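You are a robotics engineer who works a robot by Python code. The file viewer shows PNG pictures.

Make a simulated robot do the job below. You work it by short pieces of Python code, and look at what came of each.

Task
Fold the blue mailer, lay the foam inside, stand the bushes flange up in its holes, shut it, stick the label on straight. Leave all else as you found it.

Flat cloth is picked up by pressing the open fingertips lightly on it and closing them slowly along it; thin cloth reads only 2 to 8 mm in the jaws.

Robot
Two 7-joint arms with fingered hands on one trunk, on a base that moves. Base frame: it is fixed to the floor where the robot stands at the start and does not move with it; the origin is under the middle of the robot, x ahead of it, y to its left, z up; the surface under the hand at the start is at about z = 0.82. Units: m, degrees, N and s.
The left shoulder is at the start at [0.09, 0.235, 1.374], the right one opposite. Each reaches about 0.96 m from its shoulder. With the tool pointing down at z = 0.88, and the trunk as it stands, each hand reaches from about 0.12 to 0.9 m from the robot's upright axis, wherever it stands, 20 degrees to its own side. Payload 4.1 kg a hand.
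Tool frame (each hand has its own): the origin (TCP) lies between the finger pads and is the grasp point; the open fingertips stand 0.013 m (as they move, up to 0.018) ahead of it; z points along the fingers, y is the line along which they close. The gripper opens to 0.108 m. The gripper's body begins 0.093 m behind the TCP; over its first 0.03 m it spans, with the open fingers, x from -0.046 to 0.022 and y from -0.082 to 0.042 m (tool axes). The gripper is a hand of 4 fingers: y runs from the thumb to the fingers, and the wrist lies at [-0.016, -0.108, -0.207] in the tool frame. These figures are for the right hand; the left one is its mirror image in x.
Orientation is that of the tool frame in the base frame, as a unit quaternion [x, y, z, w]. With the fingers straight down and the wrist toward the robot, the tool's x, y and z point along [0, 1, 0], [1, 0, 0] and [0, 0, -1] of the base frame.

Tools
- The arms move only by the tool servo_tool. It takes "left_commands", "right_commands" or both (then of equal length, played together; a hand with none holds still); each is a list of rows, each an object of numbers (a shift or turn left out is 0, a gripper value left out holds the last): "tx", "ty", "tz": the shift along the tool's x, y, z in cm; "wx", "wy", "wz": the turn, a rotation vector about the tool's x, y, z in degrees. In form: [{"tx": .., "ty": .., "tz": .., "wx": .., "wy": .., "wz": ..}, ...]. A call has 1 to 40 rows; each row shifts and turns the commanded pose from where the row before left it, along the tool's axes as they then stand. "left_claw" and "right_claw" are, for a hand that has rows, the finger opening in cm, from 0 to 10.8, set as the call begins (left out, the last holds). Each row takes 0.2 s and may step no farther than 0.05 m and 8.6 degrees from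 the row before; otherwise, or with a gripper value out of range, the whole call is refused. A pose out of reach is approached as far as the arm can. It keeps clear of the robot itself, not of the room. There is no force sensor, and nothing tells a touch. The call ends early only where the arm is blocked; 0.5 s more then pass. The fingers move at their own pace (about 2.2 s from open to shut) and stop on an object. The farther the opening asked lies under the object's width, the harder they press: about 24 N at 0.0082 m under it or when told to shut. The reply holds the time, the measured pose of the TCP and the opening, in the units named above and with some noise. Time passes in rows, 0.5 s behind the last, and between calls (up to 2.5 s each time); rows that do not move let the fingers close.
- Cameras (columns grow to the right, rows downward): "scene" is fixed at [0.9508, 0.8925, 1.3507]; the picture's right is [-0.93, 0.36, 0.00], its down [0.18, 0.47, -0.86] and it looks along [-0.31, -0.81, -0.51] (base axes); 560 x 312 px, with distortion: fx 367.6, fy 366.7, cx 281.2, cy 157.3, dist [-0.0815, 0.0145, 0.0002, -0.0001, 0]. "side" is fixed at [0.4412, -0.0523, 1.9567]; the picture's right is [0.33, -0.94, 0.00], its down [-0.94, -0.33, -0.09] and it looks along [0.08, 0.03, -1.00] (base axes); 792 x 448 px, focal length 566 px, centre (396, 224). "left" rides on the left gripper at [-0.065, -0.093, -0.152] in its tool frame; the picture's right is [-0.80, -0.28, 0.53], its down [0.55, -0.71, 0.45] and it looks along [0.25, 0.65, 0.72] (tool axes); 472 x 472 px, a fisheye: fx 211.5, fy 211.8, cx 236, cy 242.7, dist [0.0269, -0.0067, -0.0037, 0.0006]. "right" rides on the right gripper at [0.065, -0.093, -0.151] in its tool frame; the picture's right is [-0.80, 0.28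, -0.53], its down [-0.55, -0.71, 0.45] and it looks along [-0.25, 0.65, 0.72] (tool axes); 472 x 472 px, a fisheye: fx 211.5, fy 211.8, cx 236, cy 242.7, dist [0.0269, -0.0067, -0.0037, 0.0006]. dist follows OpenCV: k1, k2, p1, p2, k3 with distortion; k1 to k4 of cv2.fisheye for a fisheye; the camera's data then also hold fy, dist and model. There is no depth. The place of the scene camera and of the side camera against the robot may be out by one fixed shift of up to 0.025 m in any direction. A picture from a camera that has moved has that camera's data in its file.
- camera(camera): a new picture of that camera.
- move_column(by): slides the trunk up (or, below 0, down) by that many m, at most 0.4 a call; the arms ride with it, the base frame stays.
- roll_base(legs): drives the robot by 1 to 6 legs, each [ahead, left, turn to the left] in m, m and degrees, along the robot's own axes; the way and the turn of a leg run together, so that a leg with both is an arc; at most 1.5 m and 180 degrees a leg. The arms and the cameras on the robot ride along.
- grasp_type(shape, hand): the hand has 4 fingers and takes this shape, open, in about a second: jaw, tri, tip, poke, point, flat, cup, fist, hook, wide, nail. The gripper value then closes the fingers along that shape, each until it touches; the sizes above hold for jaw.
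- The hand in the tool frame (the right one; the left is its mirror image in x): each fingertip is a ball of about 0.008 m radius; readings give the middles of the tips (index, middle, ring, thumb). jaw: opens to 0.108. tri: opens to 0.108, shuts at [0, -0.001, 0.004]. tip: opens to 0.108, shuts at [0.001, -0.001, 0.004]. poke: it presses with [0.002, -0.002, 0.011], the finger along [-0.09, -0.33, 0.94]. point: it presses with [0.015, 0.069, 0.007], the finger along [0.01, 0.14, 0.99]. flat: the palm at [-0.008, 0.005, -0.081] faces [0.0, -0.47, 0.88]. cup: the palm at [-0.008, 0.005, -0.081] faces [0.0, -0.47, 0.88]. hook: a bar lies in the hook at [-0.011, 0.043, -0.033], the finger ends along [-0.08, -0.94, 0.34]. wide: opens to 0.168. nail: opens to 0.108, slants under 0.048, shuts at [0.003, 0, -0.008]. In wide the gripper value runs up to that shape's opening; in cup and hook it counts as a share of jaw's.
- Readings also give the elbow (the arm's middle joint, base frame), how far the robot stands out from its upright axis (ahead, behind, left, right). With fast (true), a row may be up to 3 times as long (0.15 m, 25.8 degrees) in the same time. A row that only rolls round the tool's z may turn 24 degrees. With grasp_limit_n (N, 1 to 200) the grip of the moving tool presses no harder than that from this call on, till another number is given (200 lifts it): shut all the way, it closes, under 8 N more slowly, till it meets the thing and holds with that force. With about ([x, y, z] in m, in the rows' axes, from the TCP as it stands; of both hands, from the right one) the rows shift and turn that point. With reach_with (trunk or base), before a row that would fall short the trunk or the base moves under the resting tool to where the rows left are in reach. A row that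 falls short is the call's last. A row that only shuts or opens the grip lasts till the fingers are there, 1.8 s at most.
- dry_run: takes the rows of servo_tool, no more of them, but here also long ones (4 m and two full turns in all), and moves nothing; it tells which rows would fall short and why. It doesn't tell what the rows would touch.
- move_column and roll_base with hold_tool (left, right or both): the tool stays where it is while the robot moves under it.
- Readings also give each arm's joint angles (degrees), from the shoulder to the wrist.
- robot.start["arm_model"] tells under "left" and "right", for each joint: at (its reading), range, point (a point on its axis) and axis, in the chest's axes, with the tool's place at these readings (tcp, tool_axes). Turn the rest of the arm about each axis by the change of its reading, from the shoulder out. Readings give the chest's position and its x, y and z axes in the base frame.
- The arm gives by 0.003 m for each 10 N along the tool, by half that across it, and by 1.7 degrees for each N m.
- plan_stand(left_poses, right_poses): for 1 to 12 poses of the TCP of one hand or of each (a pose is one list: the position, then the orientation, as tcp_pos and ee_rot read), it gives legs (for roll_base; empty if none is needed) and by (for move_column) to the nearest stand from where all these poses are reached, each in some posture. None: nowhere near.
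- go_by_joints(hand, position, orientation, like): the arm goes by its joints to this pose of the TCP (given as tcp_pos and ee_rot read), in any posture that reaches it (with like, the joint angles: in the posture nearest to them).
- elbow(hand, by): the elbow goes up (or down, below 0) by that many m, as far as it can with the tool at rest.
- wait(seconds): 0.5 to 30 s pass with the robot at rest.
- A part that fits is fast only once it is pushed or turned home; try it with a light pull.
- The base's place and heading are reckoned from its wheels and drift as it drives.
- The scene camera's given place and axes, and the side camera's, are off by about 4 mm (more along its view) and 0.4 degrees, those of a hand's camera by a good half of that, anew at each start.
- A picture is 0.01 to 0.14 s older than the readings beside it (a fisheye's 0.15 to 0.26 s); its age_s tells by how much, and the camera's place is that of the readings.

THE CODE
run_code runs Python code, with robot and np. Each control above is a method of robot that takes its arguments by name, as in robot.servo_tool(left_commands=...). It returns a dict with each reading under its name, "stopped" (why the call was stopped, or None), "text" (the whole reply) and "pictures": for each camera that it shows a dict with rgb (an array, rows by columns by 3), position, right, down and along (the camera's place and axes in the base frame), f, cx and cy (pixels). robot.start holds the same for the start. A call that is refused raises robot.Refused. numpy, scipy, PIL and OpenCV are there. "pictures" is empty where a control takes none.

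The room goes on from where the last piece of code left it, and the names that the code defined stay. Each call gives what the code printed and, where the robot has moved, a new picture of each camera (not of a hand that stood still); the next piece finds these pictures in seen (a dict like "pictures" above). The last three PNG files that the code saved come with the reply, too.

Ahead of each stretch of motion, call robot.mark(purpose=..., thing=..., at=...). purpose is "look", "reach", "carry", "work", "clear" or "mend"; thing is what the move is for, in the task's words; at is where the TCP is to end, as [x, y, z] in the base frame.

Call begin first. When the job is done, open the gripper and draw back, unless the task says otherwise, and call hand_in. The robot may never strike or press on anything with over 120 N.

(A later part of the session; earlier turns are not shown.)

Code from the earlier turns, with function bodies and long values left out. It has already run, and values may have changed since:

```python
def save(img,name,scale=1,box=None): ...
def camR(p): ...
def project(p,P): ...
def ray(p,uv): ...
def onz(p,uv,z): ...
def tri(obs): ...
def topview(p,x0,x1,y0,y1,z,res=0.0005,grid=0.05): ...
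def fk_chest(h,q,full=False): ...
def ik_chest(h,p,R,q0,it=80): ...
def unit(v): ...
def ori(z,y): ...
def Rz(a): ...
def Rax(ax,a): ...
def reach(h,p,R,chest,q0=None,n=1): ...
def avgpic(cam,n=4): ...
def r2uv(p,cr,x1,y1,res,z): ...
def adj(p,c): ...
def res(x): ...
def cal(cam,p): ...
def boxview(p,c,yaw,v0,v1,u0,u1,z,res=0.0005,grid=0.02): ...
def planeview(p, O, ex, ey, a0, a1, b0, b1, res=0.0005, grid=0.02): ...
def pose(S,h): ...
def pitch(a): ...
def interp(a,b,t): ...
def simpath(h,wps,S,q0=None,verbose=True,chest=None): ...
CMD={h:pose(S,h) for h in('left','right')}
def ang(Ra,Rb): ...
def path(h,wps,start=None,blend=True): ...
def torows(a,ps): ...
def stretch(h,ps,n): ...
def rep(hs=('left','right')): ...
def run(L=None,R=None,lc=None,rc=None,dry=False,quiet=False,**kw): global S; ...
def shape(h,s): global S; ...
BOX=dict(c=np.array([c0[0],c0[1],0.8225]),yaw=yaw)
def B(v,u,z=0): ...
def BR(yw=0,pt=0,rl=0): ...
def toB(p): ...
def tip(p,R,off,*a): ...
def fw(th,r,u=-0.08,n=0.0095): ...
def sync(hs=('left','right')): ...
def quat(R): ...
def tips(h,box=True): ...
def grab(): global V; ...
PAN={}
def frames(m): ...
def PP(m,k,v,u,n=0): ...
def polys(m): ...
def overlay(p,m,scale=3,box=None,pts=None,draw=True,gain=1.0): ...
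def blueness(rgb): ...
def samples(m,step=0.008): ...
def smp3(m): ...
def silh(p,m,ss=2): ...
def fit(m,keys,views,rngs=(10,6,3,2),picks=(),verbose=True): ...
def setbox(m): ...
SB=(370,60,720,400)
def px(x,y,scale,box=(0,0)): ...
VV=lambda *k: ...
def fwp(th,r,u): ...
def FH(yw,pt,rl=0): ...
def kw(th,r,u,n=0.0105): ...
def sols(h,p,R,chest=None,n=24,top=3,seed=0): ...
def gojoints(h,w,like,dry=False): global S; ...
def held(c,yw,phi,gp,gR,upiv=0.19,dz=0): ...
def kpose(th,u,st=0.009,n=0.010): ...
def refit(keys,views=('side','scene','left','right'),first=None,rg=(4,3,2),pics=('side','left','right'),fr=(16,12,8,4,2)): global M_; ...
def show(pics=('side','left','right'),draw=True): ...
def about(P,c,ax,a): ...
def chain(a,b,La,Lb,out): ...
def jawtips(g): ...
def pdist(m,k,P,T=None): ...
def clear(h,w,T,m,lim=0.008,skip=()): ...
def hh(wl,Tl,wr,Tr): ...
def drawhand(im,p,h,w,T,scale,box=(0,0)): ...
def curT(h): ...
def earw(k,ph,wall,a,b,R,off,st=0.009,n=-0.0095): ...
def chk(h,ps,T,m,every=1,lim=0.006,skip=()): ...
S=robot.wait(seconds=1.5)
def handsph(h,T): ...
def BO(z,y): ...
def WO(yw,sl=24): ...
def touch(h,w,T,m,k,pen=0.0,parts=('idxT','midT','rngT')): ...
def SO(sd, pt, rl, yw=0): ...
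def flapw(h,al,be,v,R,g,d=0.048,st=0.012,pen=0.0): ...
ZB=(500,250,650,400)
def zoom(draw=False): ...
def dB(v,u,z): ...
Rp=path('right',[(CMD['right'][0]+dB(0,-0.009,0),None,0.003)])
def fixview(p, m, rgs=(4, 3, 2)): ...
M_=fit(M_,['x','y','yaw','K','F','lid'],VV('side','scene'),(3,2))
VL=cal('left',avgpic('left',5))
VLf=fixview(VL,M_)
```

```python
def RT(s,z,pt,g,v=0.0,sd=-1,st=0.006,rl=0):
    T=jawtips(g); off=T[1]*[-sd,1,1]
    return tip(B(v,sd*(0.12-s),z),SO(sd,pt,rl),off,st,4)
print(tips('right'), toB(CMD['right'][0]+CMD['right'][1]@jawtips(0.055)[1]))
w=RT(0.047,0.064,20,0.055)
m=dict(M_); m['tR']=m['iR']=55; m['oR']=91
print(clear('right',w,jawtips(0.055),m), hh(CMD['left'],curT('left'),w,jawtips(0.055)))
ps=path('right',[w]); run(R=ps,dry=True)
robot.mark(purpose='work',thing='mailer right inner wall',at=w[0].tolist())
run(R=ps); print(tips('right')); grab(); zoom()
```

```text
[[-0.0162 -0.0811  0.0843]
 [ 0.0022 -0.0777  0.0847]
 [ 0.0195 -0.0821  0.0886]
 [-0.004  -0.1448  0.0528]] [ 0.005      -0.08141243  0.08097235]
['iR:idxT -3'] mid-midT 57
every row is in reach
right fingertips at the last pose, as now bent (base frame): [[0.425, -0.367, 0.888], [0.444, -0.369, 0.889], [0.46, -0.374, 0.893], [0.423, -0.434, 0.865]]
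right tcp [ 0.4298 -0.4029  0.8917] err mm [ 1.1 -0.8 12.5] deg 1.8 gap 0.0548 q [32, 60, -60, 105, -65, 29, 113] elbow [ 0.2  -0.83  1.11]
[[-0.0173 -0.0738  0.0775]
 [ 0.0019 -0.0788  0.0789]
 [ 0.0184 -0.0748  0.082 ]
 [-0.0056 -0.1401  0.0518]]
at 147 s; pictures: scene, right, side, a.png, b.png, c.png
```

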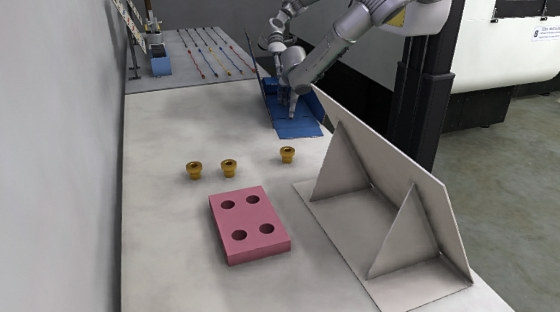

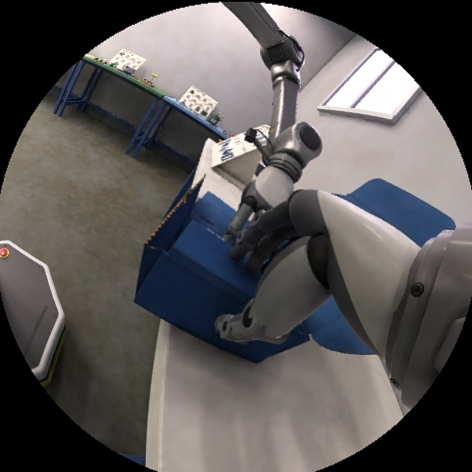

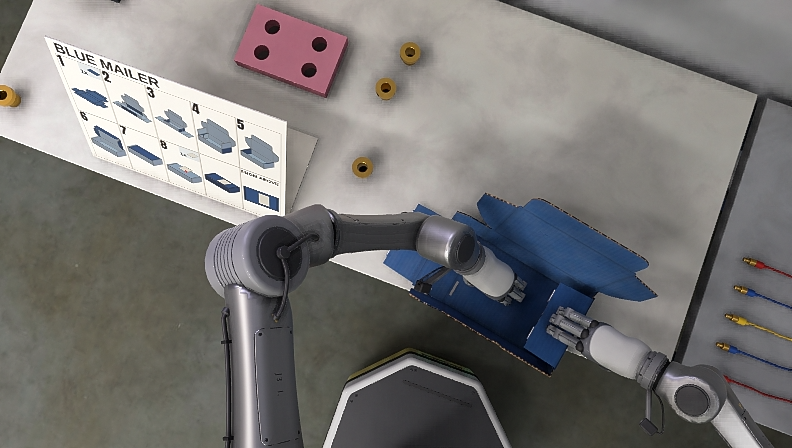

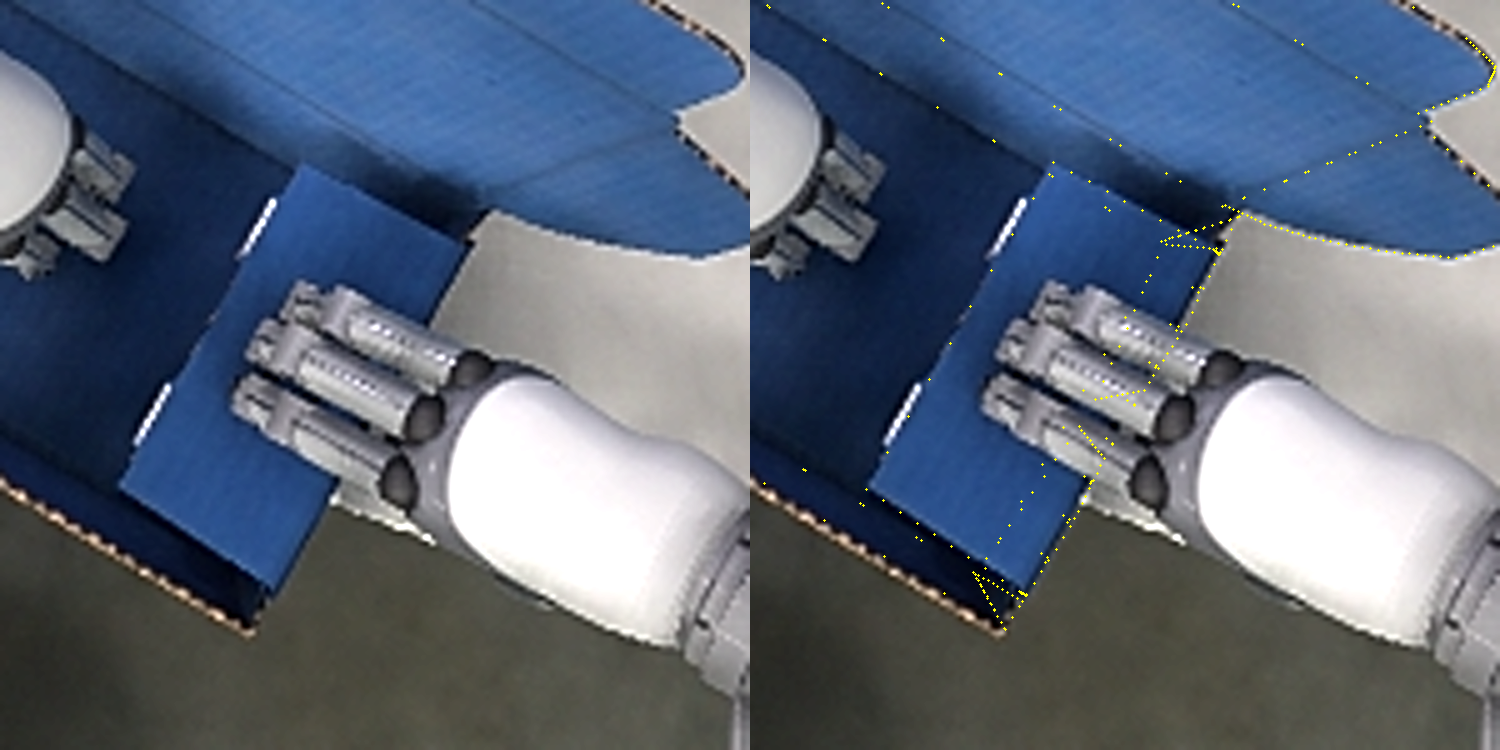

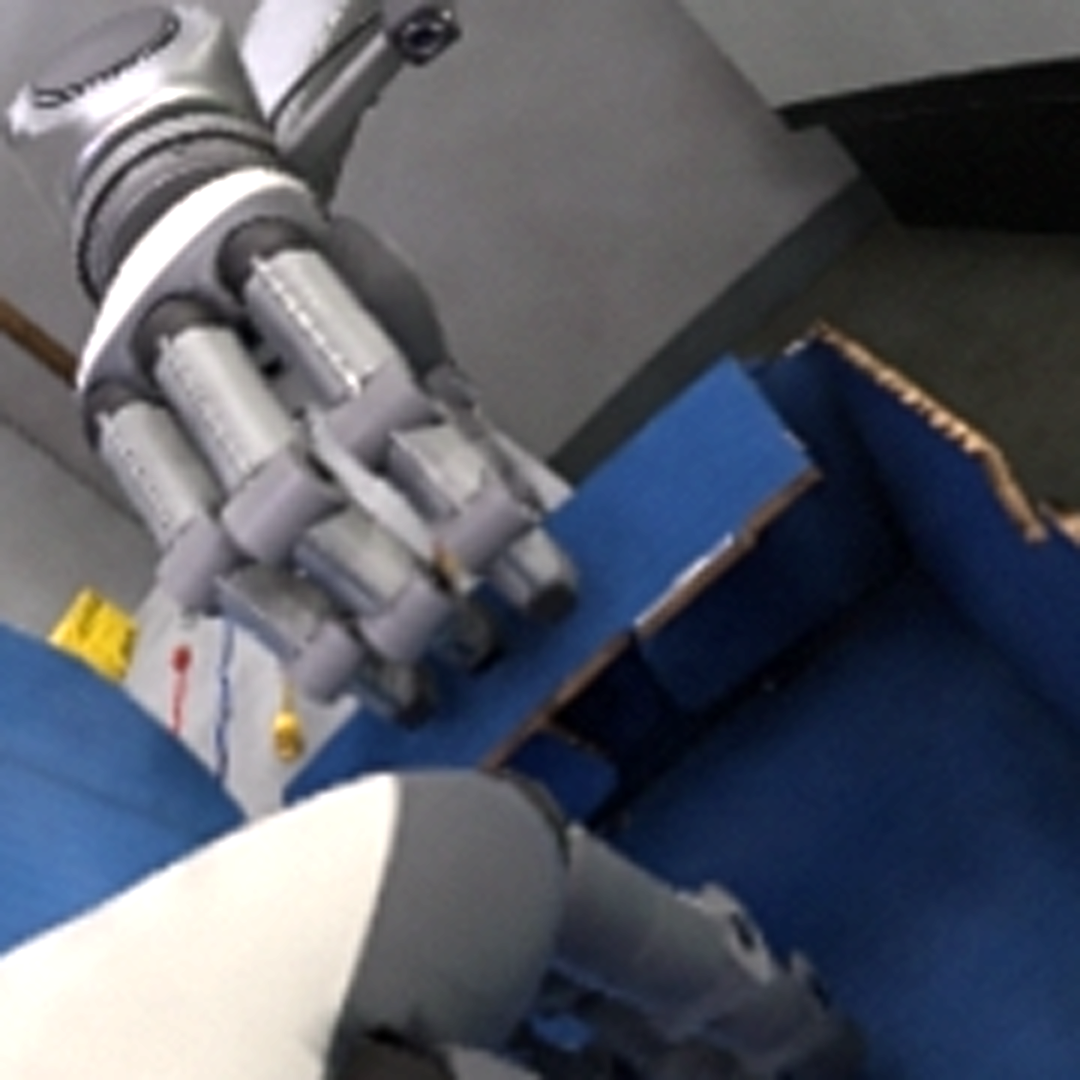

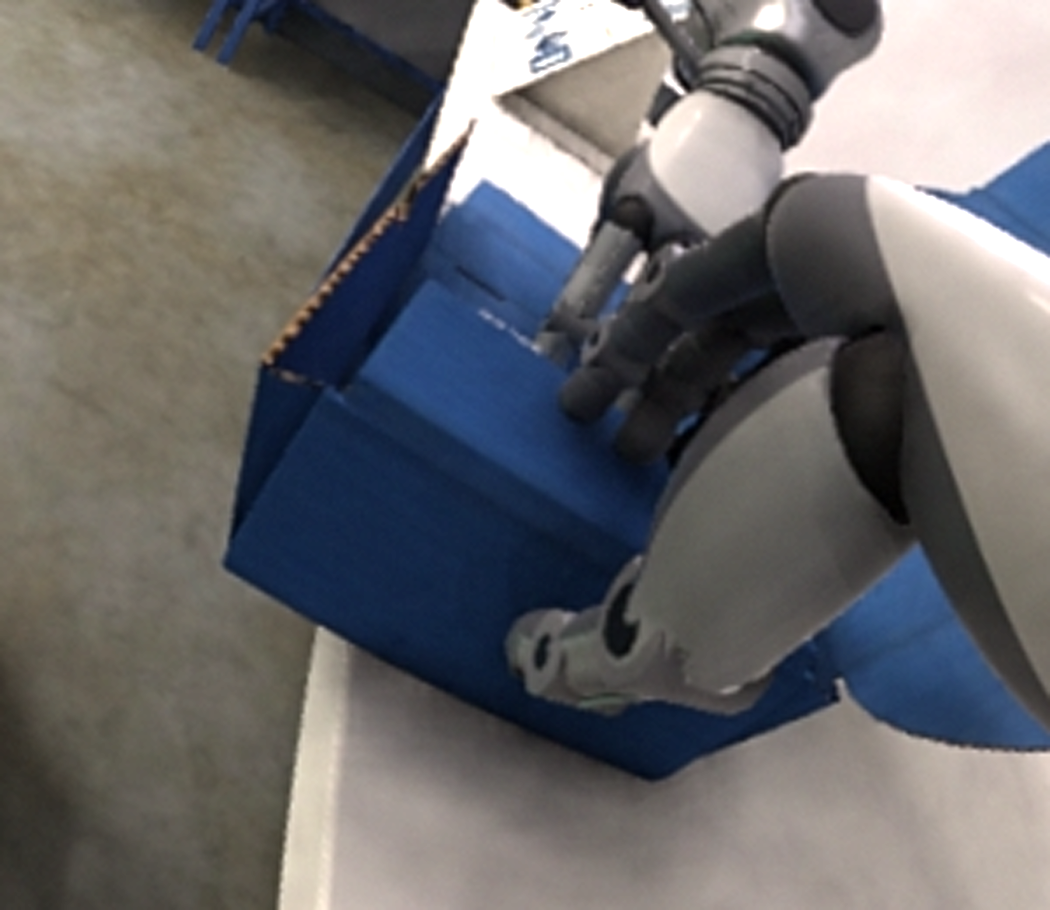

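```python
M_['tR']=M_['iR']=48; M_['eKR']=105; M_['eFR']=96
refit(['x','y','yaw','F','K','lid','tuck'],views=('side','scene','right','left'),pics=('side','scene')); setbox(M_)
print(toB(PP(M_,'tuck',0.358,0)),toB(PP(M_,'tuck',0.358,0.085)),toB(PP(M_,'dL',0.267,0.17)))
TL=curT('left')
offI=np.array(S['left_fingertips'][0]); offM=np.array(S['left_fingertips'][1]); print(S['left_fingertips'])
for yw,pt in [(-90,0),(-60,20),(-30,30),(0,30),(0,45),(-20,45)]:
    R=BR(yw,pt); w=tip(B(0.165,0.0,0.255),R,offM)
    print(yw,pt,clear('left',w,TL,M_),np.round(w[0],3))
    try: sols('left',w)
    except Exception as e: print(e)
```

```text
{'x': 0.4593, 'y': -0.3032, 'yaw': -11.4, 'F': 78.8, 'K': 78.1, 'lid': -1.6, 'tuck': 1.3} n [171, 275, 173, 128] med 0.68
[1.38842132e-01 3.26151573e-17 2.73485478e-01] [0.13884213 0.085      0.27348548] [0.11949526 0.16999766 0.18456109]
[[-0.008, 0.0611, 0.004], [0.0097, 0.0618, 0.0042], [0.0272, 0.0623, -0.0003], [0.0065, -0.0607, 0.0017]]
-90 0 ['tuck:idxT -2'] [ 0.624 -0.273  1.083]
sols() missing 1 required positional argument: 'R'
-60 20 ['tuck:idxT -4'] [ 0.593 -0.283  1.061]
sols() missing 1 required positional argument: 'R'
-30 30 ['tuck:idxT -5'] [ 0.573 -0.306  1.051]
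sols() missing 1 required positional argument: 'R'
0 30 ['tuck:idxT -0'] [ 0.565 -0.334  1.051]
sols() missing 1 required positional argument: 'R'
0 45 ['tuck:idxT -7'] [ 0.573 -0.336  1.038]
sols() missing 1 required positional argument: 'R'
-20 45 ['tuck:idxT -9'] [ 0.576 -0.32   1.038]
sols() missing 1 required positional argument: 'R'
at 147 s; pictures: a.png, b.png
```

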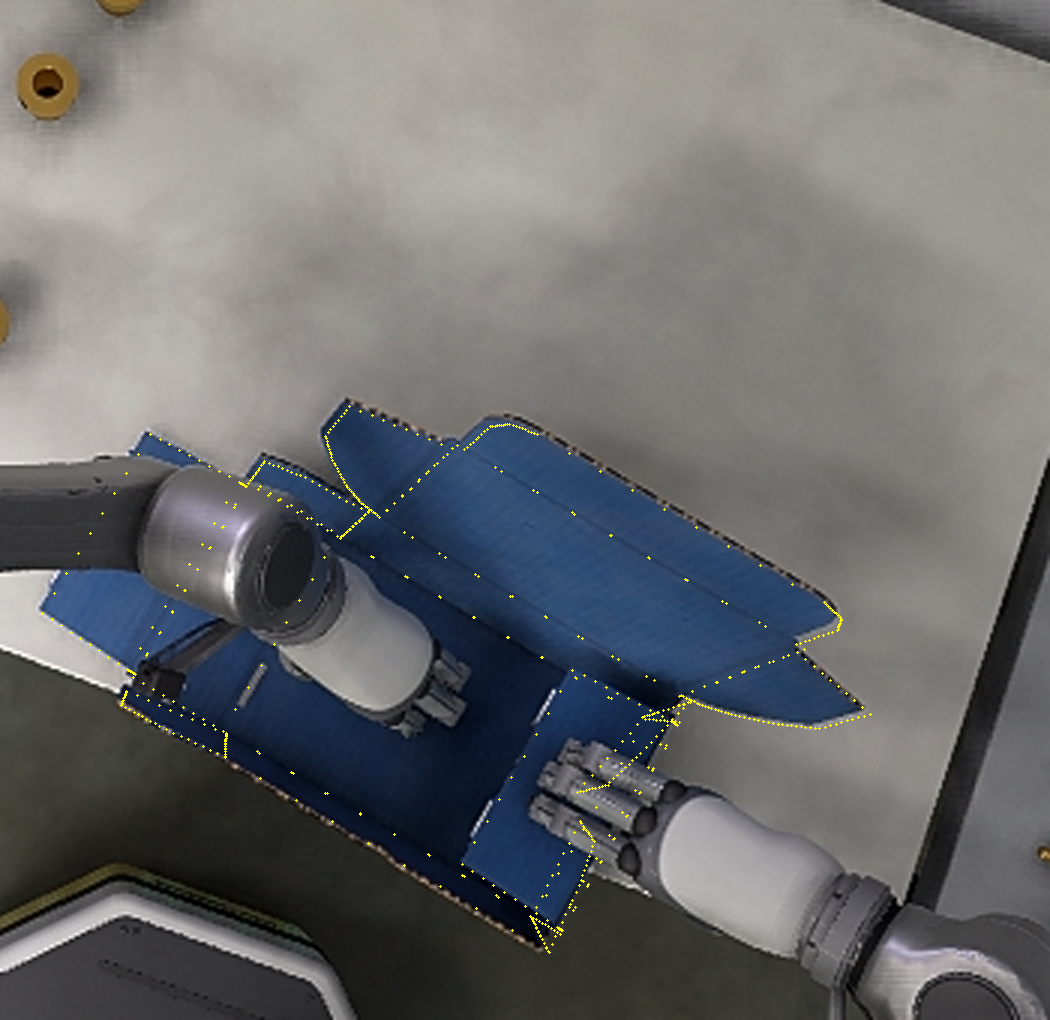

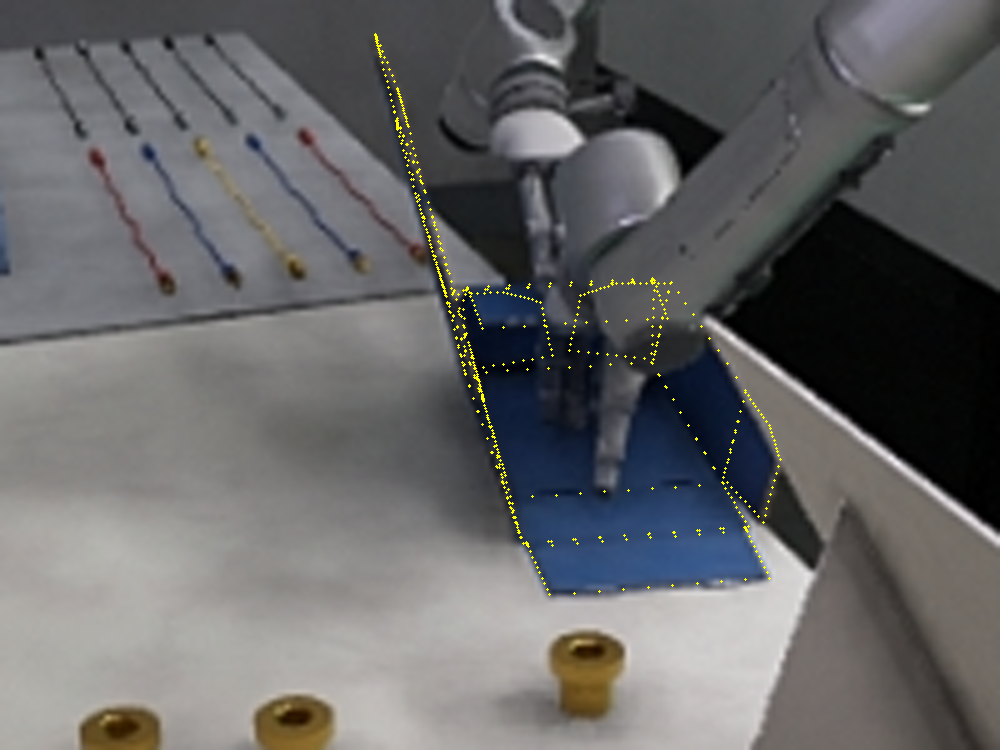

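```python
M_=fit(M_,['x','y','yaw','F','K','lid','tuck'],VV('side','scene'),(6,4,3,2)); setbox(M_)
print(toB(PP(M_,'tuck',0.358,0)))
for yw,pt in [(-90,0),(-60,15),(-35,20),(-10,25)]:
    R=BR(yw,pt)
    wps=[(B(0,0.075,0.10),BR(-90,0),0.045),tip(B(0.06,0.02,0.27),BR((yw-90)/2,pt/2),offM,0.045),tip(B(0.12,0.02,0.305),R,offM,0.04),tip(B(0.175,0.02,0.30),R,offM,0.03),tip(B(0.175,0.02,0.26),R,offM,0.02),tip(B(0.10,0.02,0.265),R,offM,0.015)]
    print(yw,pt); simpath('left',wps,S); chk('left',path('left',wps[:-1]),TL,M_,lim=0.008)
```

```text
{'x': 0.4596, 'y': -0.2988, 'yaw': -11.7, 'F': 80.6, 'K': 80.1, 'lid': -5.2, 'tuck': 3.5} n [177, 242] med 0.53
[ 1.40245624e-01 -7.61411594e-18  2.72955419e-01]
-90 0
left [ 0.475 -0.225  0.924] [  90.   50. -120.   97.  -26.   28.   90.] err 0.0001 elbow [0.38 0.12 1.32] wrist [ 0.51 -0.12  1.13]
left [ 0.525 -0.229  1.098] [ 106.   54. -118.   92.  -20.   46.   96.] err 0.0003 elbow [0.36 0.11 1.42] wrist [ 0.56 -0.13  1.3 ]
left [ 0.584 -0.241  1.133] [ 107.   47. -117.   77.  -16.   56.   94.] err 0.0001 elbow [0.37 0.07 1.42] wrist [ 0.62 -0.14  1.34]
left [ 0.638 -0.252  1.128] [ 104.   40. -117.   60.  -13.   64.   90.] err 0.0001 elbow [0.4  0.03 1.39] wrist [ 0.68 -0.15  1.33]
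left [ 0.638 -0.252  1.088] [ 100.   39. -117.   61.  -13.   61.   89.] err 0.0000 elbow [0.4  0.03 1.37] wrist [ 0.68 -0.15  1.29]
left [ 0.565 -0.237  1.093] [ 104.   49. -117.   83.  -18.   50.   93.] err 0.0002 elbow [0.37 0.09 1.41] wrist [ 0.6  -0.13  1.3 ]
  row 11 ['tuck:idxT 7']
-60 15
left [ 0.475 -0.225  0.924] [  90.   50. -120.   97.  -26.   28.   90.] err 0.0001 elbow [0.38 0.12 1.32] wrist [ 0.51 -0.12  1.13]
left [ 0.509 -0.23   1.09 ] [ 103.   61. -117.  103.  -19.   29.  103.] err 0.0003 elbow [0.33 0.15 1.41] wrist [ 0.52 -0.1   1.28]
left [ 0.553 -0.249  1.117] [ 101.   62. -114.  104.  -14.   17.  109.] err 0.0001 elbow [0.33 0.16 1.4 ] wrist [ 0.52 -0.09  1.29]
left [ 0.607 -0.26   1.112] [  99.   56. -112.   92.  -11.   22.  106.] err 0.0001 elbow [0.36 0.13 1.39] wrist [ 0.57 -0.1   1.28]
left [ 0.607 -0.26   1.072] [  94.   54. -110.   92.  -12.   20.  103.] err 0.0000 elbow [0.36 0.13 1.36] wrist [ 0.57 -0.1   1.24]
left [ 0.533 -0.245  1.077] [  96.   62. -113.  108.  -16.   12.  106.] err 0.0001 elbow [0.33 0.17 1.38] wrist [ 0.5  -0.09  1.25]
  row 12 ['tuck:idxT 6']
-35 20
left [ 0.475 -0.225  0.924] [  90.   50. -120.   97.  -26.   28.   90.] err 0.0001 elbow [0.38 0.12 1.32] wrist [ 0.51 -0.12  1.13]
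left [ 0.496 -0.235  1.087] [ 105.   63. -121.  113.  -19.   13.  111.] err 0.0003 elbow [0.32 0.17 1.42] wrist [ 0.47 -0.09  1.27]
left [ 0.533 -0.267  1.111] [ 111.   59. -127.  122.  -12.  -22.  125.] err 0.0003 elbow [0.33 0.14 1.45] wrist [ 0.43 -0.13  1.27]
left [ 0.587 -0.278  1.106] [ 107.   55. -123.  111.  -11.  -16.  125.] err 0.0000 elbow [0.35 0.12 1.43] wrist [ 0.48 -0.14  1.26]
left [ 0.587 -0.278  1.066] [ 101.   54. -121.  110.  -15.  -18.  125.] err 0.0000 elbow [0.36 0.12 1.4 ] wrist [ 0.48 -0.14  1.22]
left [ 0.514 -0.263  1.071] [ 105.   59. -126.  125.  -16.  -27.  124.] err 0.0001 elbow [0.34 0.14 1.42] wrist [ 0.41 -0.13  1.23]
  row 13 ['tuck:idxT 8']
-10 25
left [ 0.475 -0.225  0.924] [  90.   50. -120.   97.  -26.   28.   90.] err 0.0001 elbow [0.38 0.12 1.32] wrist [ 0.51 -0.12  1.13]
left [ 0.485 -0.242  1.084] [ 109.   63. -127.  122.  -17.   -5.  118.] err 0.0000 elbow [0.31 0.16 1.44] wrist [ 0.43 -0.1   1.26]
left [ 0.524 -0.291  1.106] [ 116.   45. -131.  134.    5.  -61.  137.] err 0.0000 elbow [0.36 0.05 1.47] wrist [ 0.36 -0.21  1.25]
left [ 0.578 -0.302  1.101] [ 115.   43. -130.  124.    6.  -54.  136.] err 0.0000 elbow [0.37 0.04 1.46] wrist [ 0.41 -0.22  1.24]
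left [ 0.578 -0.302  1.061] [ 110.   41. -130.  122.    2.  -56.  137.] err 0.0000 elbow [0.38 0.03 1.43] wrist [ 0.41 -0.22  1.2 ]
left [ 0.504 -0.287  1.066] [ 111.   43. -132.  135.    1.  -68.  139.] err 0.0001 elbow [0.38 0.04 1.44] wrist [ 0.34 -0.2   1.21]
at 147 s; pictures: none, as the robot has not moved
```

```python
R=BR(-85,3)
wps=[(B(0,0.072,0.10),BR(-90,0),0.045),tip(B(0.05,0.01,0.26),BR(-88,1),offM,0.045),tip(B(0.11,0.0,0.303),R,offM,0.04),tip(B(0.16,0.0,0.30),R,offM,0.03),tip(B(0.178,0.0,0.285),R,offM,0.02),tip(B(0.174,0.0,0.258),R,offM,0.015)]
ps=path('left',wps); chk('left',ps,TL,M_,lim=0.008); print(len(ps),[hh(w,TL,CMD['right'],curT('right')) for w in ps[::4]])
d=run(L=ps,dry=True)
robot.mark(purpose='reach',thing='mailer back wall',at=ps[-1][0].tolist())
if 'every row' in d['text']:
    run(L=ps)
    wl=tip(B(0.112,0.0,0.263),R,offM,0.012)
    pl=path('left',[wl]); pr=path('right',[RT(0.047,0.064,20,0.046,st=0.002)])
    robot.mark(purpose='work',thing='mailer back wall',at=wl[0].tolist())
    run(L=pl,R=pr,rc=4.6); print(tips('right'),tips('left')); grab()
    M_['K']=89; M_['lid']=-2; M_=fit(M_,['x','y','yaw','F','K','lid','tuck'],VV('side','scene'),(8,6,4,3,2))
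    save(np.hstack([overlay(V['side'],M_,5,ZB,draw=False,gain=1.5),overlay(V['side'],M_,5,ZB,gain=1.5)]),'a.png'); save(overlay(V['scene'],M_,8,(230,20,350,150),draw=False,gain=1.5),'b.png'); save(overlay(V['right'],M_,3.5,(70,140,370,400),draw=False,gain=1.5),'c.png')
```

```text
row 12 ['tuck:idxT 6']
13 ['mid-mid 49', 'idxT-mid 103', 'idxT-palm 188', 'idxT-palm 182']
every row is in reach
left fingertips at the last pose, as now bent (base frame): [[0.612, -0.332, 1.081], [0.63, -0.335, 1.081], [0.648, -0.337, 1.085], [0.641, -0.212, 1.077]]
left tcp [ 0.6264 -0.2706  1.0812] err mm [-1.2  0.8 -1.3] deg 0.5 gap 0.1049 q [101, 41, -116, 69, -12, 52, 93] elbow [0.4  0.05 1.38]
left tcp [ 0.5646 -0.2584  1.0874] err mm [-2.2  0.5 -0.1] deg 0.1 gap 0.1039 q [103, 50, -116, 86, -16, 44, 96] elbow [0.38 0.09 1.4 ]
right tcp [ 0.4286 -0.3989  0.8904] err mm [-0.2 -0.9  9.7] deg 1.5 gap 0.0491 q [33, 60, -60, 105, -66, 29, 114] elbow [ 0.21 -0.83  1.1 ]
[[-0.0185 -0.0703  0.0766]
 [ 0.0009 -0.0687  0.0771]
 [ 0.0165 -0.0761  0.0779]
 [-0.0085 -0.1294  0.0536]] [[0.0923 0.0008 0.2635]
 [0.1103 0.0007 0.2635]
 [0.1272 0.0013 0.2673]
 [0.0958 0.1217 0.2592]]
{'x': 0.4603, 'y': -0.2999, 'yaw': -11.5, 'F': 79.5, 'K': 73.9, 'lid': 18.2, 'tuck': 5.0} n [190, 387] med 0.5
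at 153 s; pictures: scene, right, left, side, a.png, b.png, c.png
```

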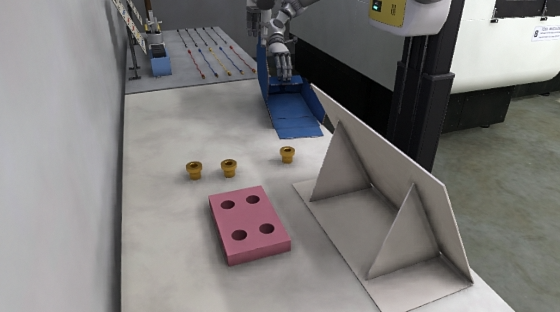

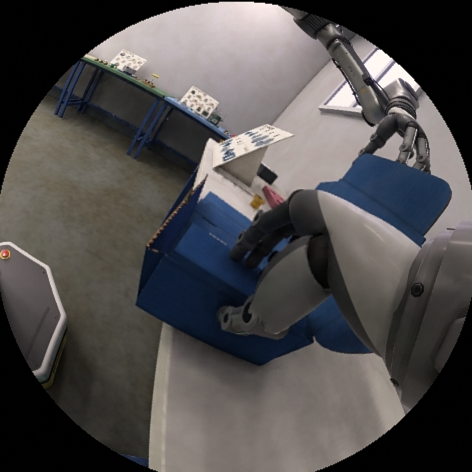

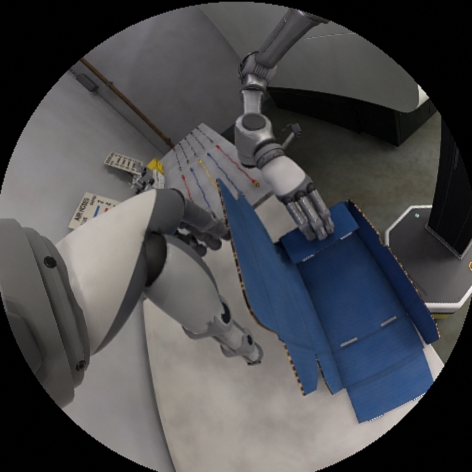

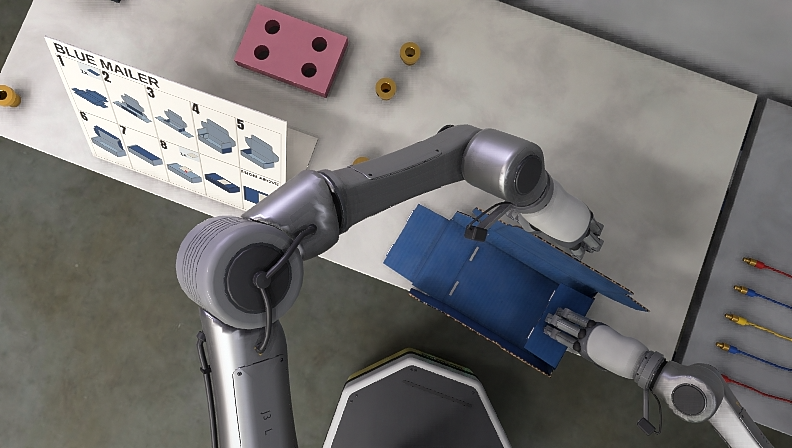

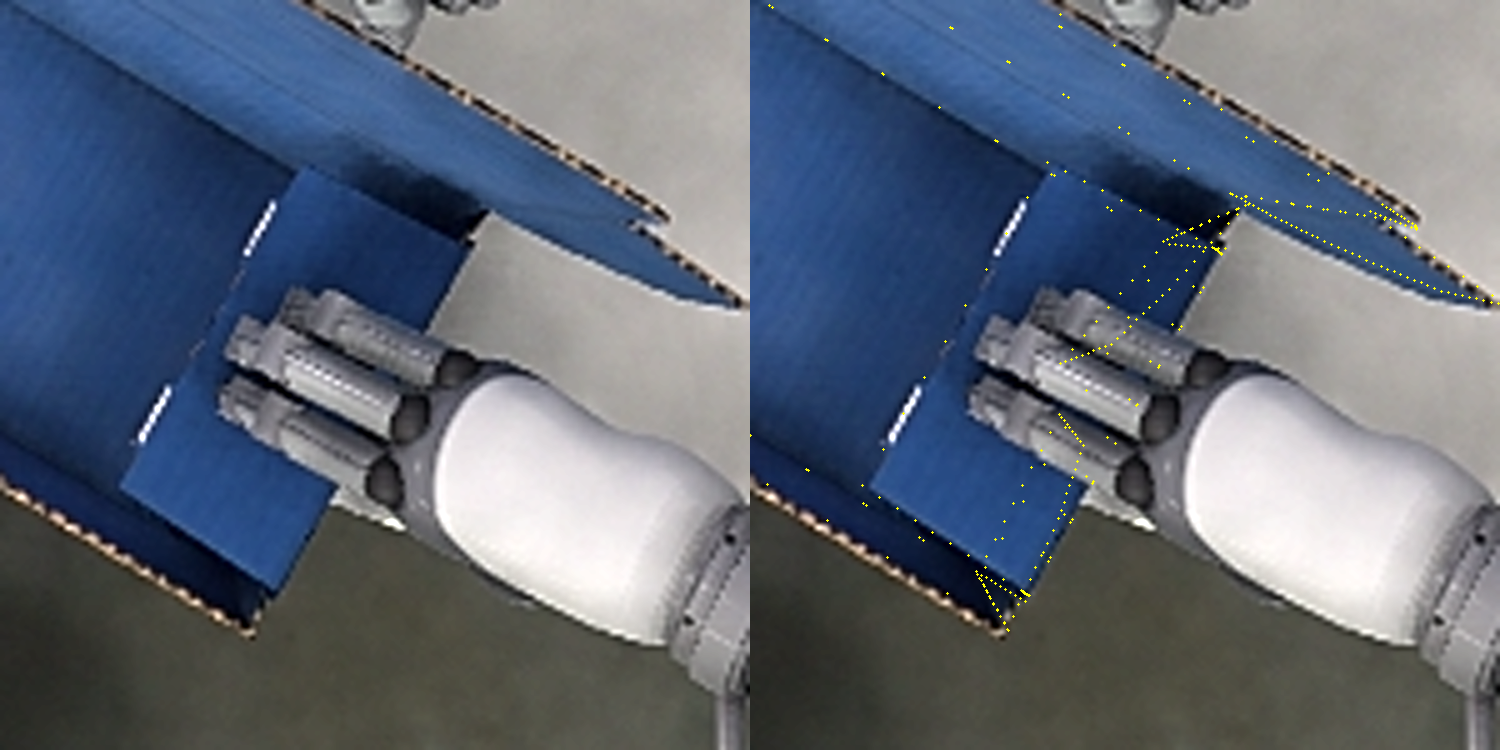

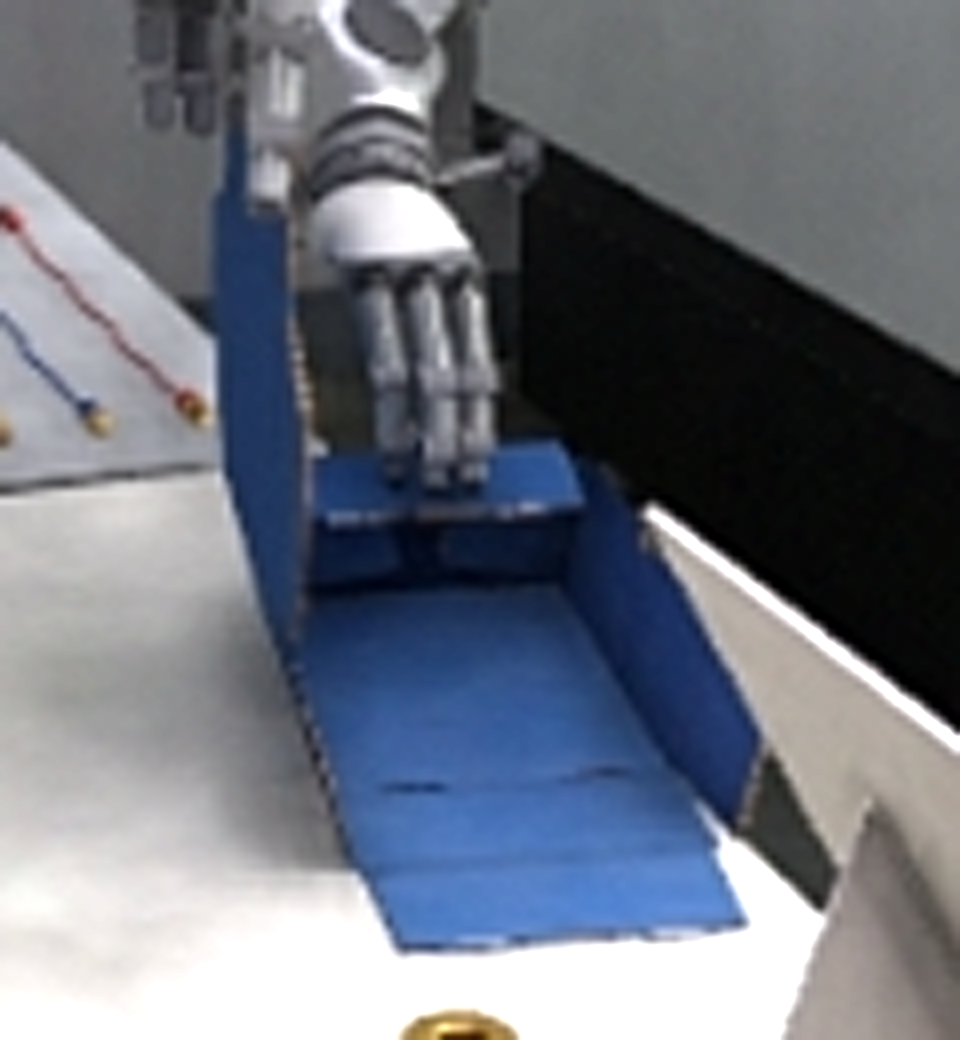

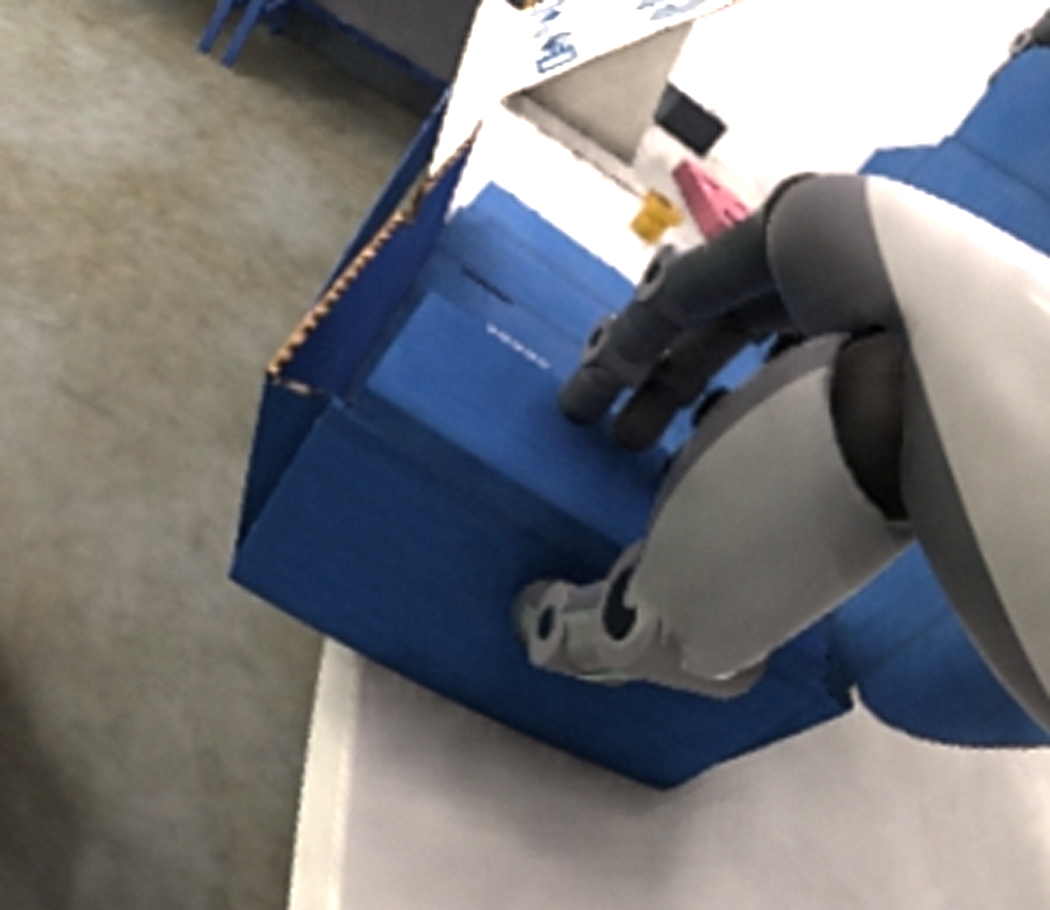

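```python
def look3(draw=False):
    save(np.hstack([overlay(V['side'],M_,5,ZB,draw=False,gain=1.5),overlay(V['side'],M_,5,ZB,gain=1.5)]),'a.png'); save(np.hstack([overlay(V['scene'],M_,7,(240,20,340,150),draw=draw,gain=1.5),overlay(V['left'],M_,5.6875,(250,170,410,330),draw=draw,gain=1.6)]),'b.png'); save(overlay(V['right'],M_,3.5,(70,140,370,400),draw=False,gain=1.5),'c.png')
w=RT(0.0415,0.089,32,0.046,st=0.006)
robot.mark(purpose='mend',thing='mailer right inner wall',at=w[0].tolist())
run(R=path('right',[w])); print(tips('right')); grab()
M_['K']=84; M_['lid']=6; M_['tR']=M_['iR']=40
M_=fit(M_,['x','y','yaw','F','K','lid','tuck'],VV('side','scene','left'),(8,6,4,3,2)); look3()
```

```text
right tcp [ 0.4242 -0.4026  0.9006] err mm [-4.  -1.3  1. ] deg 0.4 gap 0.0394 q [21, 56, -49, 104, -54, 33, 97] elbow [ 0.16 -0.83  1.06]
[[-0.0211 -0.0845  0.088 ]
 [-0.0037 -0.0804  0.09  ]
 [ 0.0143 -0.0847  0.0924]
 [-0.0127 -0.1272  0.0634]]
{'x': 0.4593, 'y': -0.2956, 'yaw': -10.5, 'F': 77.3, 'K': 87.9, 'lid': 0.4, 'tuck': 3.7} n [178, 300, 178] med 0.73
at 154 s; pictures: scene, right, side, a.png, b.png, c.png
```

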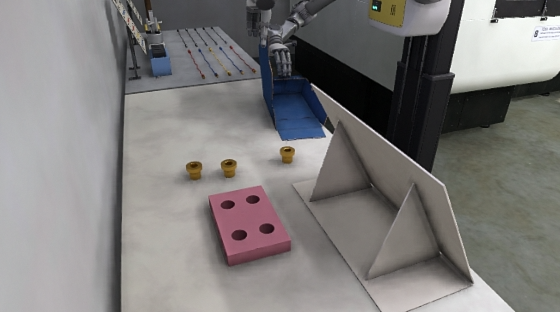

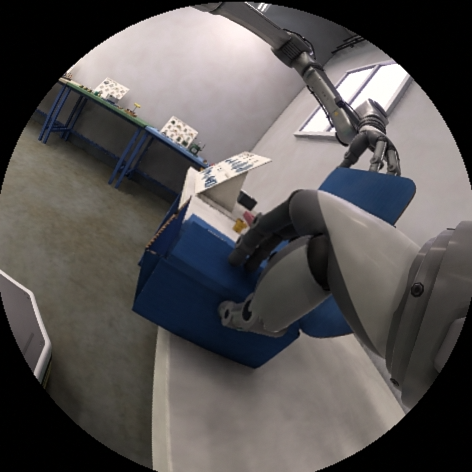

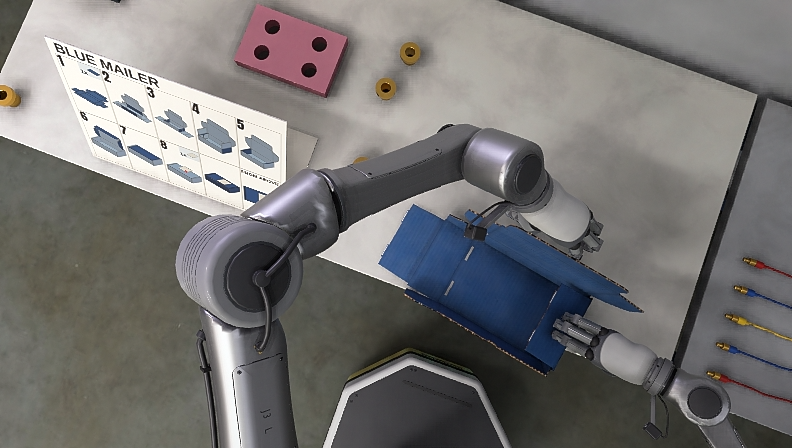

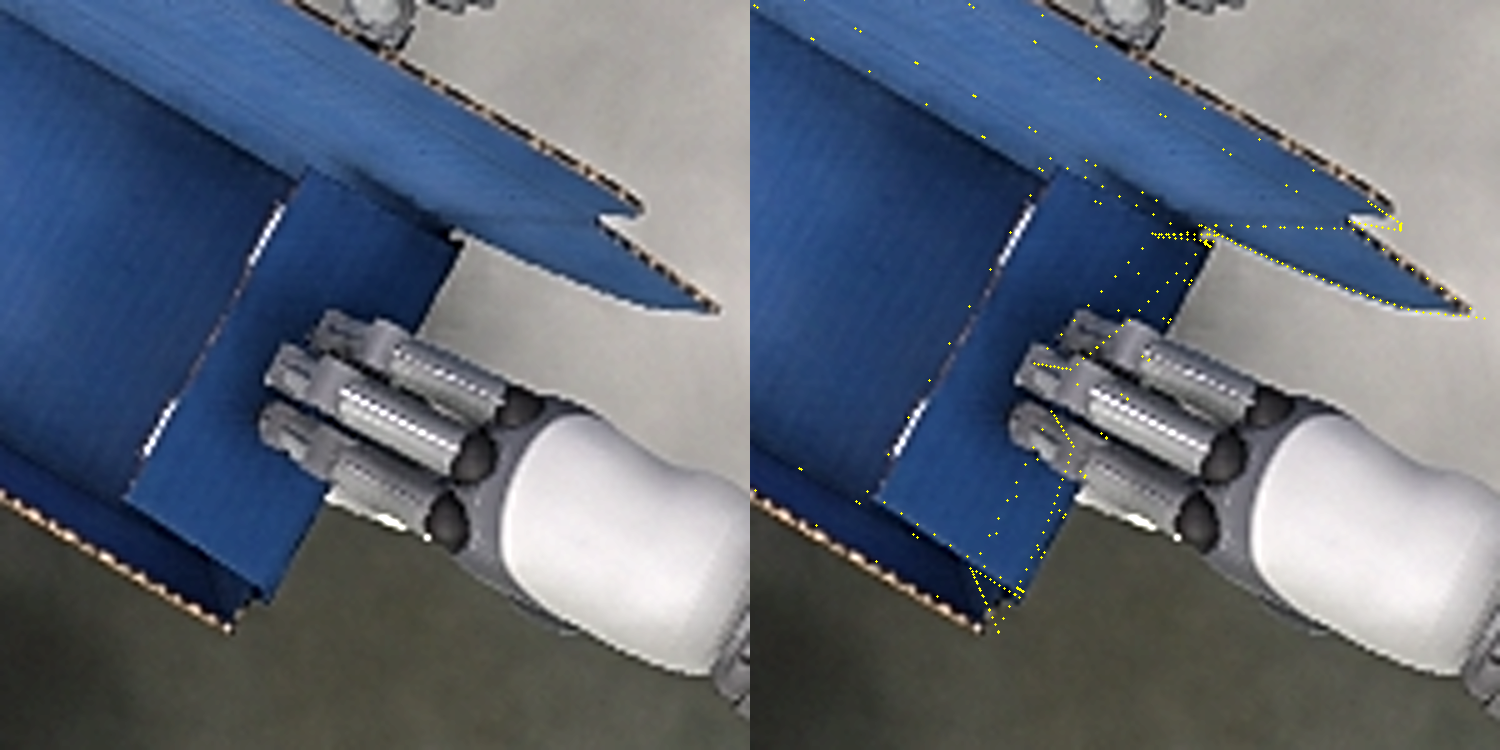

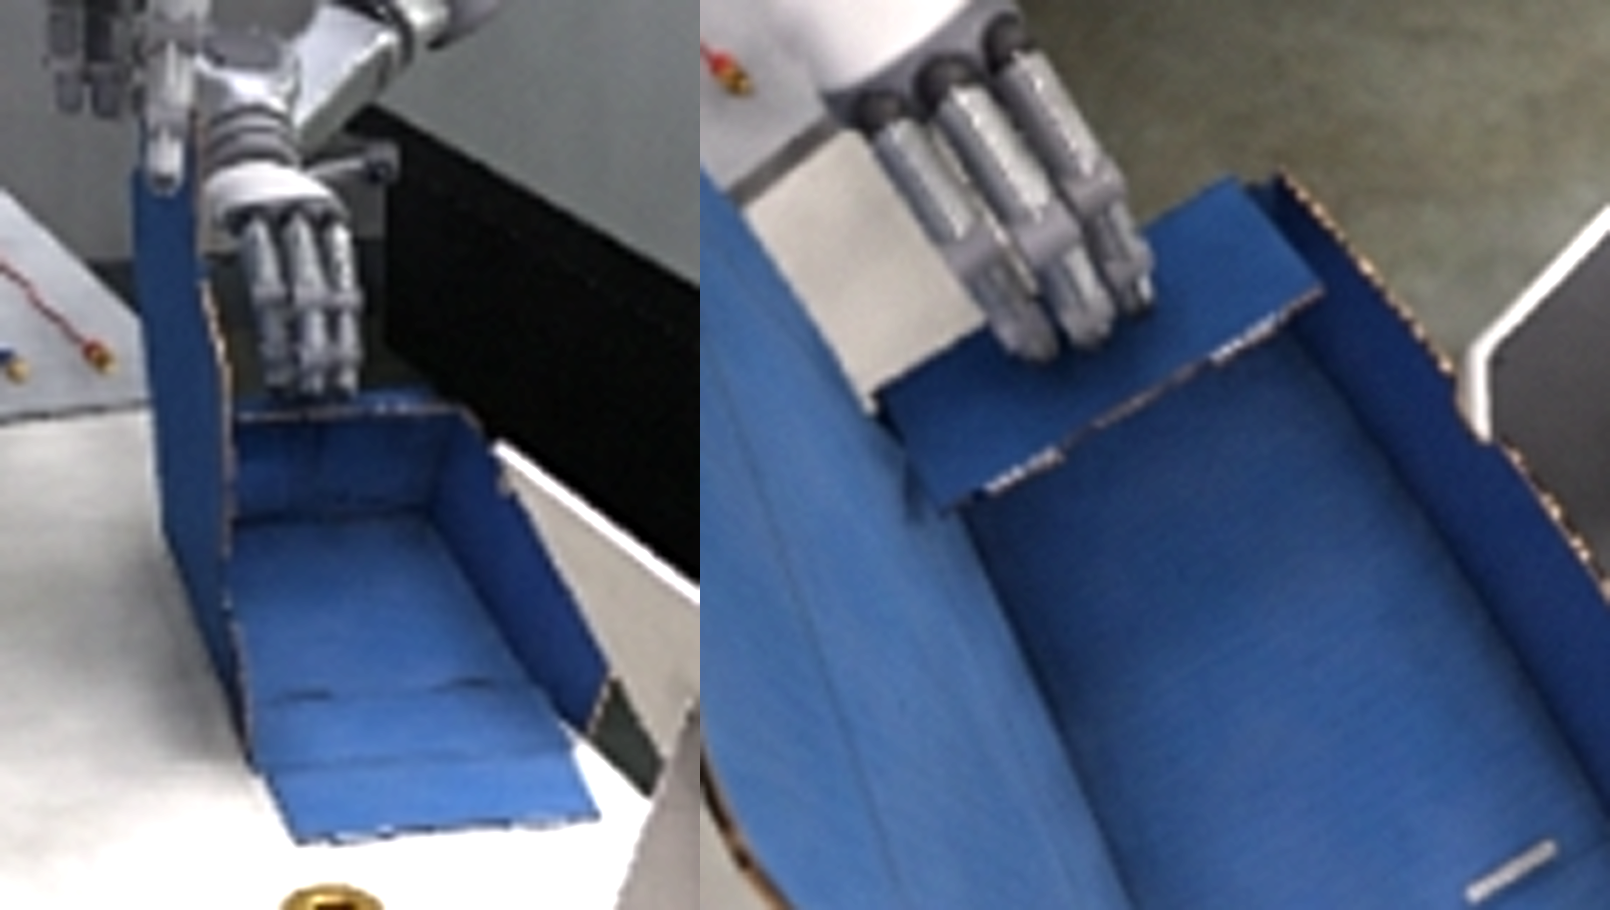

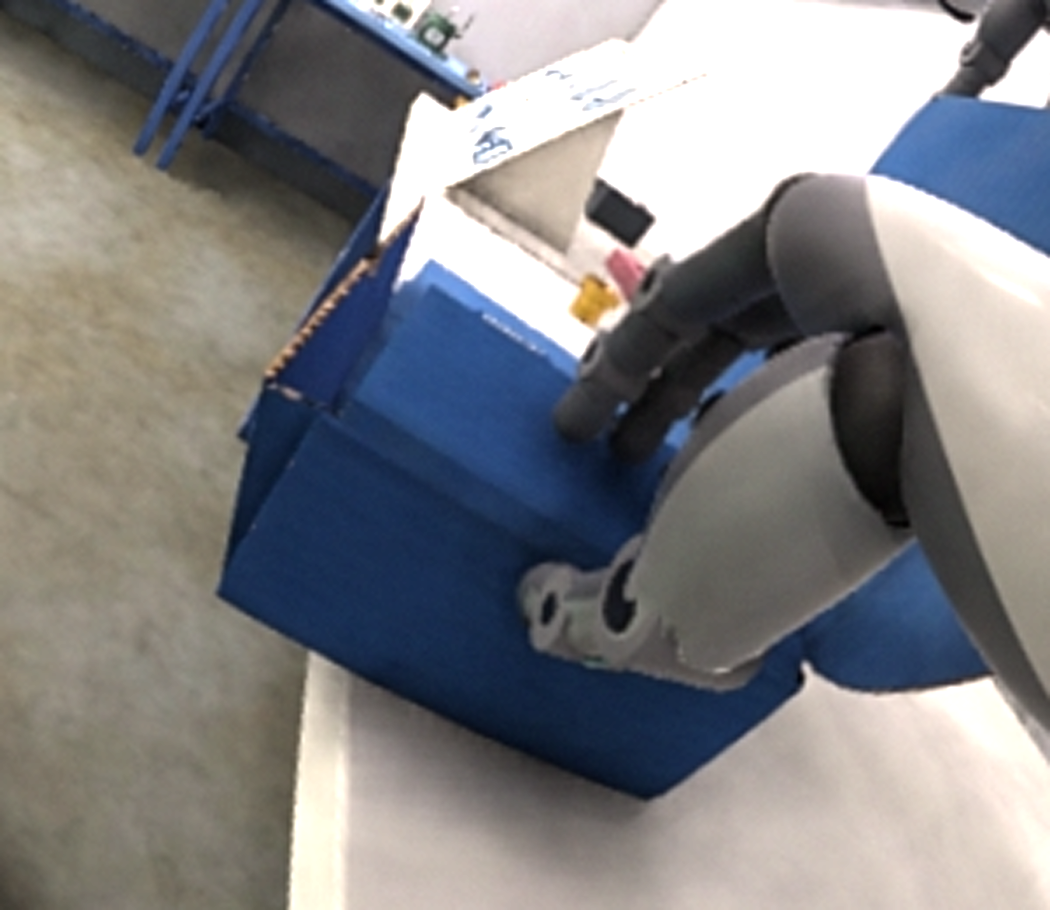

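```python
M_['eFR']=M_['eKR']=91
m=fit(M_,['x','y','z','rx','ry','yaw','F','K','lid','tuck','eFL','eKL','oL','dL','dR'],VV('side','scene','left'),(6,4,3,2))
m2=fit(M_,['x','y','z','rx','ry','yaw','F','K','lid','tuck','eFL','eKL','oL','dL','dR'],VV('side','scene','right'),(6,4,3,2))
m3=fit(M_,['x','y','z','rx','ry','yaw','F','K','lid','tuck','eFL','eKL','oL','dL','dR'],VV('side','scene'),(6,4,3,2))
save(overlay(V['side'],m3,3,SB),'a.png'); save(overlay(V['scene'],m3,7,(230,20,350,150),gain=1.3),'b.png'); save(overlay(V['right'],m3,3.5,(70,140,370,400),gain=1.5),'c.png')
```

```text
{'x': 0.4589, 'y': -0.2956, 'z': 0.8249, 'rx': -0.3, 'ry': 3.8, 'yaw': -10.6, 'F': 74.7, 'K': 89.0, 'lid': 2.9, 'tuck': 5.6, 'eFL': -5.9, 'eKL': 0.8, 'oL': -0.2, 'dL': 2.3, 'dR': 4.0} n [193, 303, 179] med 0.54
{'x': 0.4587, 'y': -0.2966, 'z': 0.8243, 'rx': -1.0, 'ry': -0.1, 'yaw': -10.8, 'F': 77.8, 'K': 84.4, 'lid': 3.5, 'tuck': 6.9, 'eFL': -5.3, 'eKL': 0.8, 'oL': 2.2, 'dL': 2.5, 'dR': 3.5} n [178, 311, 180] med 0.5
{'x': 0.4591, 'y': -0.2983, 'z': 0.8224, 'rx': -2.2, 'ry': -0.2, 'yaw': -10.5, 'F': 77.9, 'K': 84.7, 'lid': 3.3, 'tuck': 5.9, 'eFL': -5.2, 'eKL': 0.0, 'oL': 3.6, 'dL': 1.1, 'dR': 4.7} n [175, 307] med 0.41
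at 154 s; pictures: a.png, b.png, c.png
```

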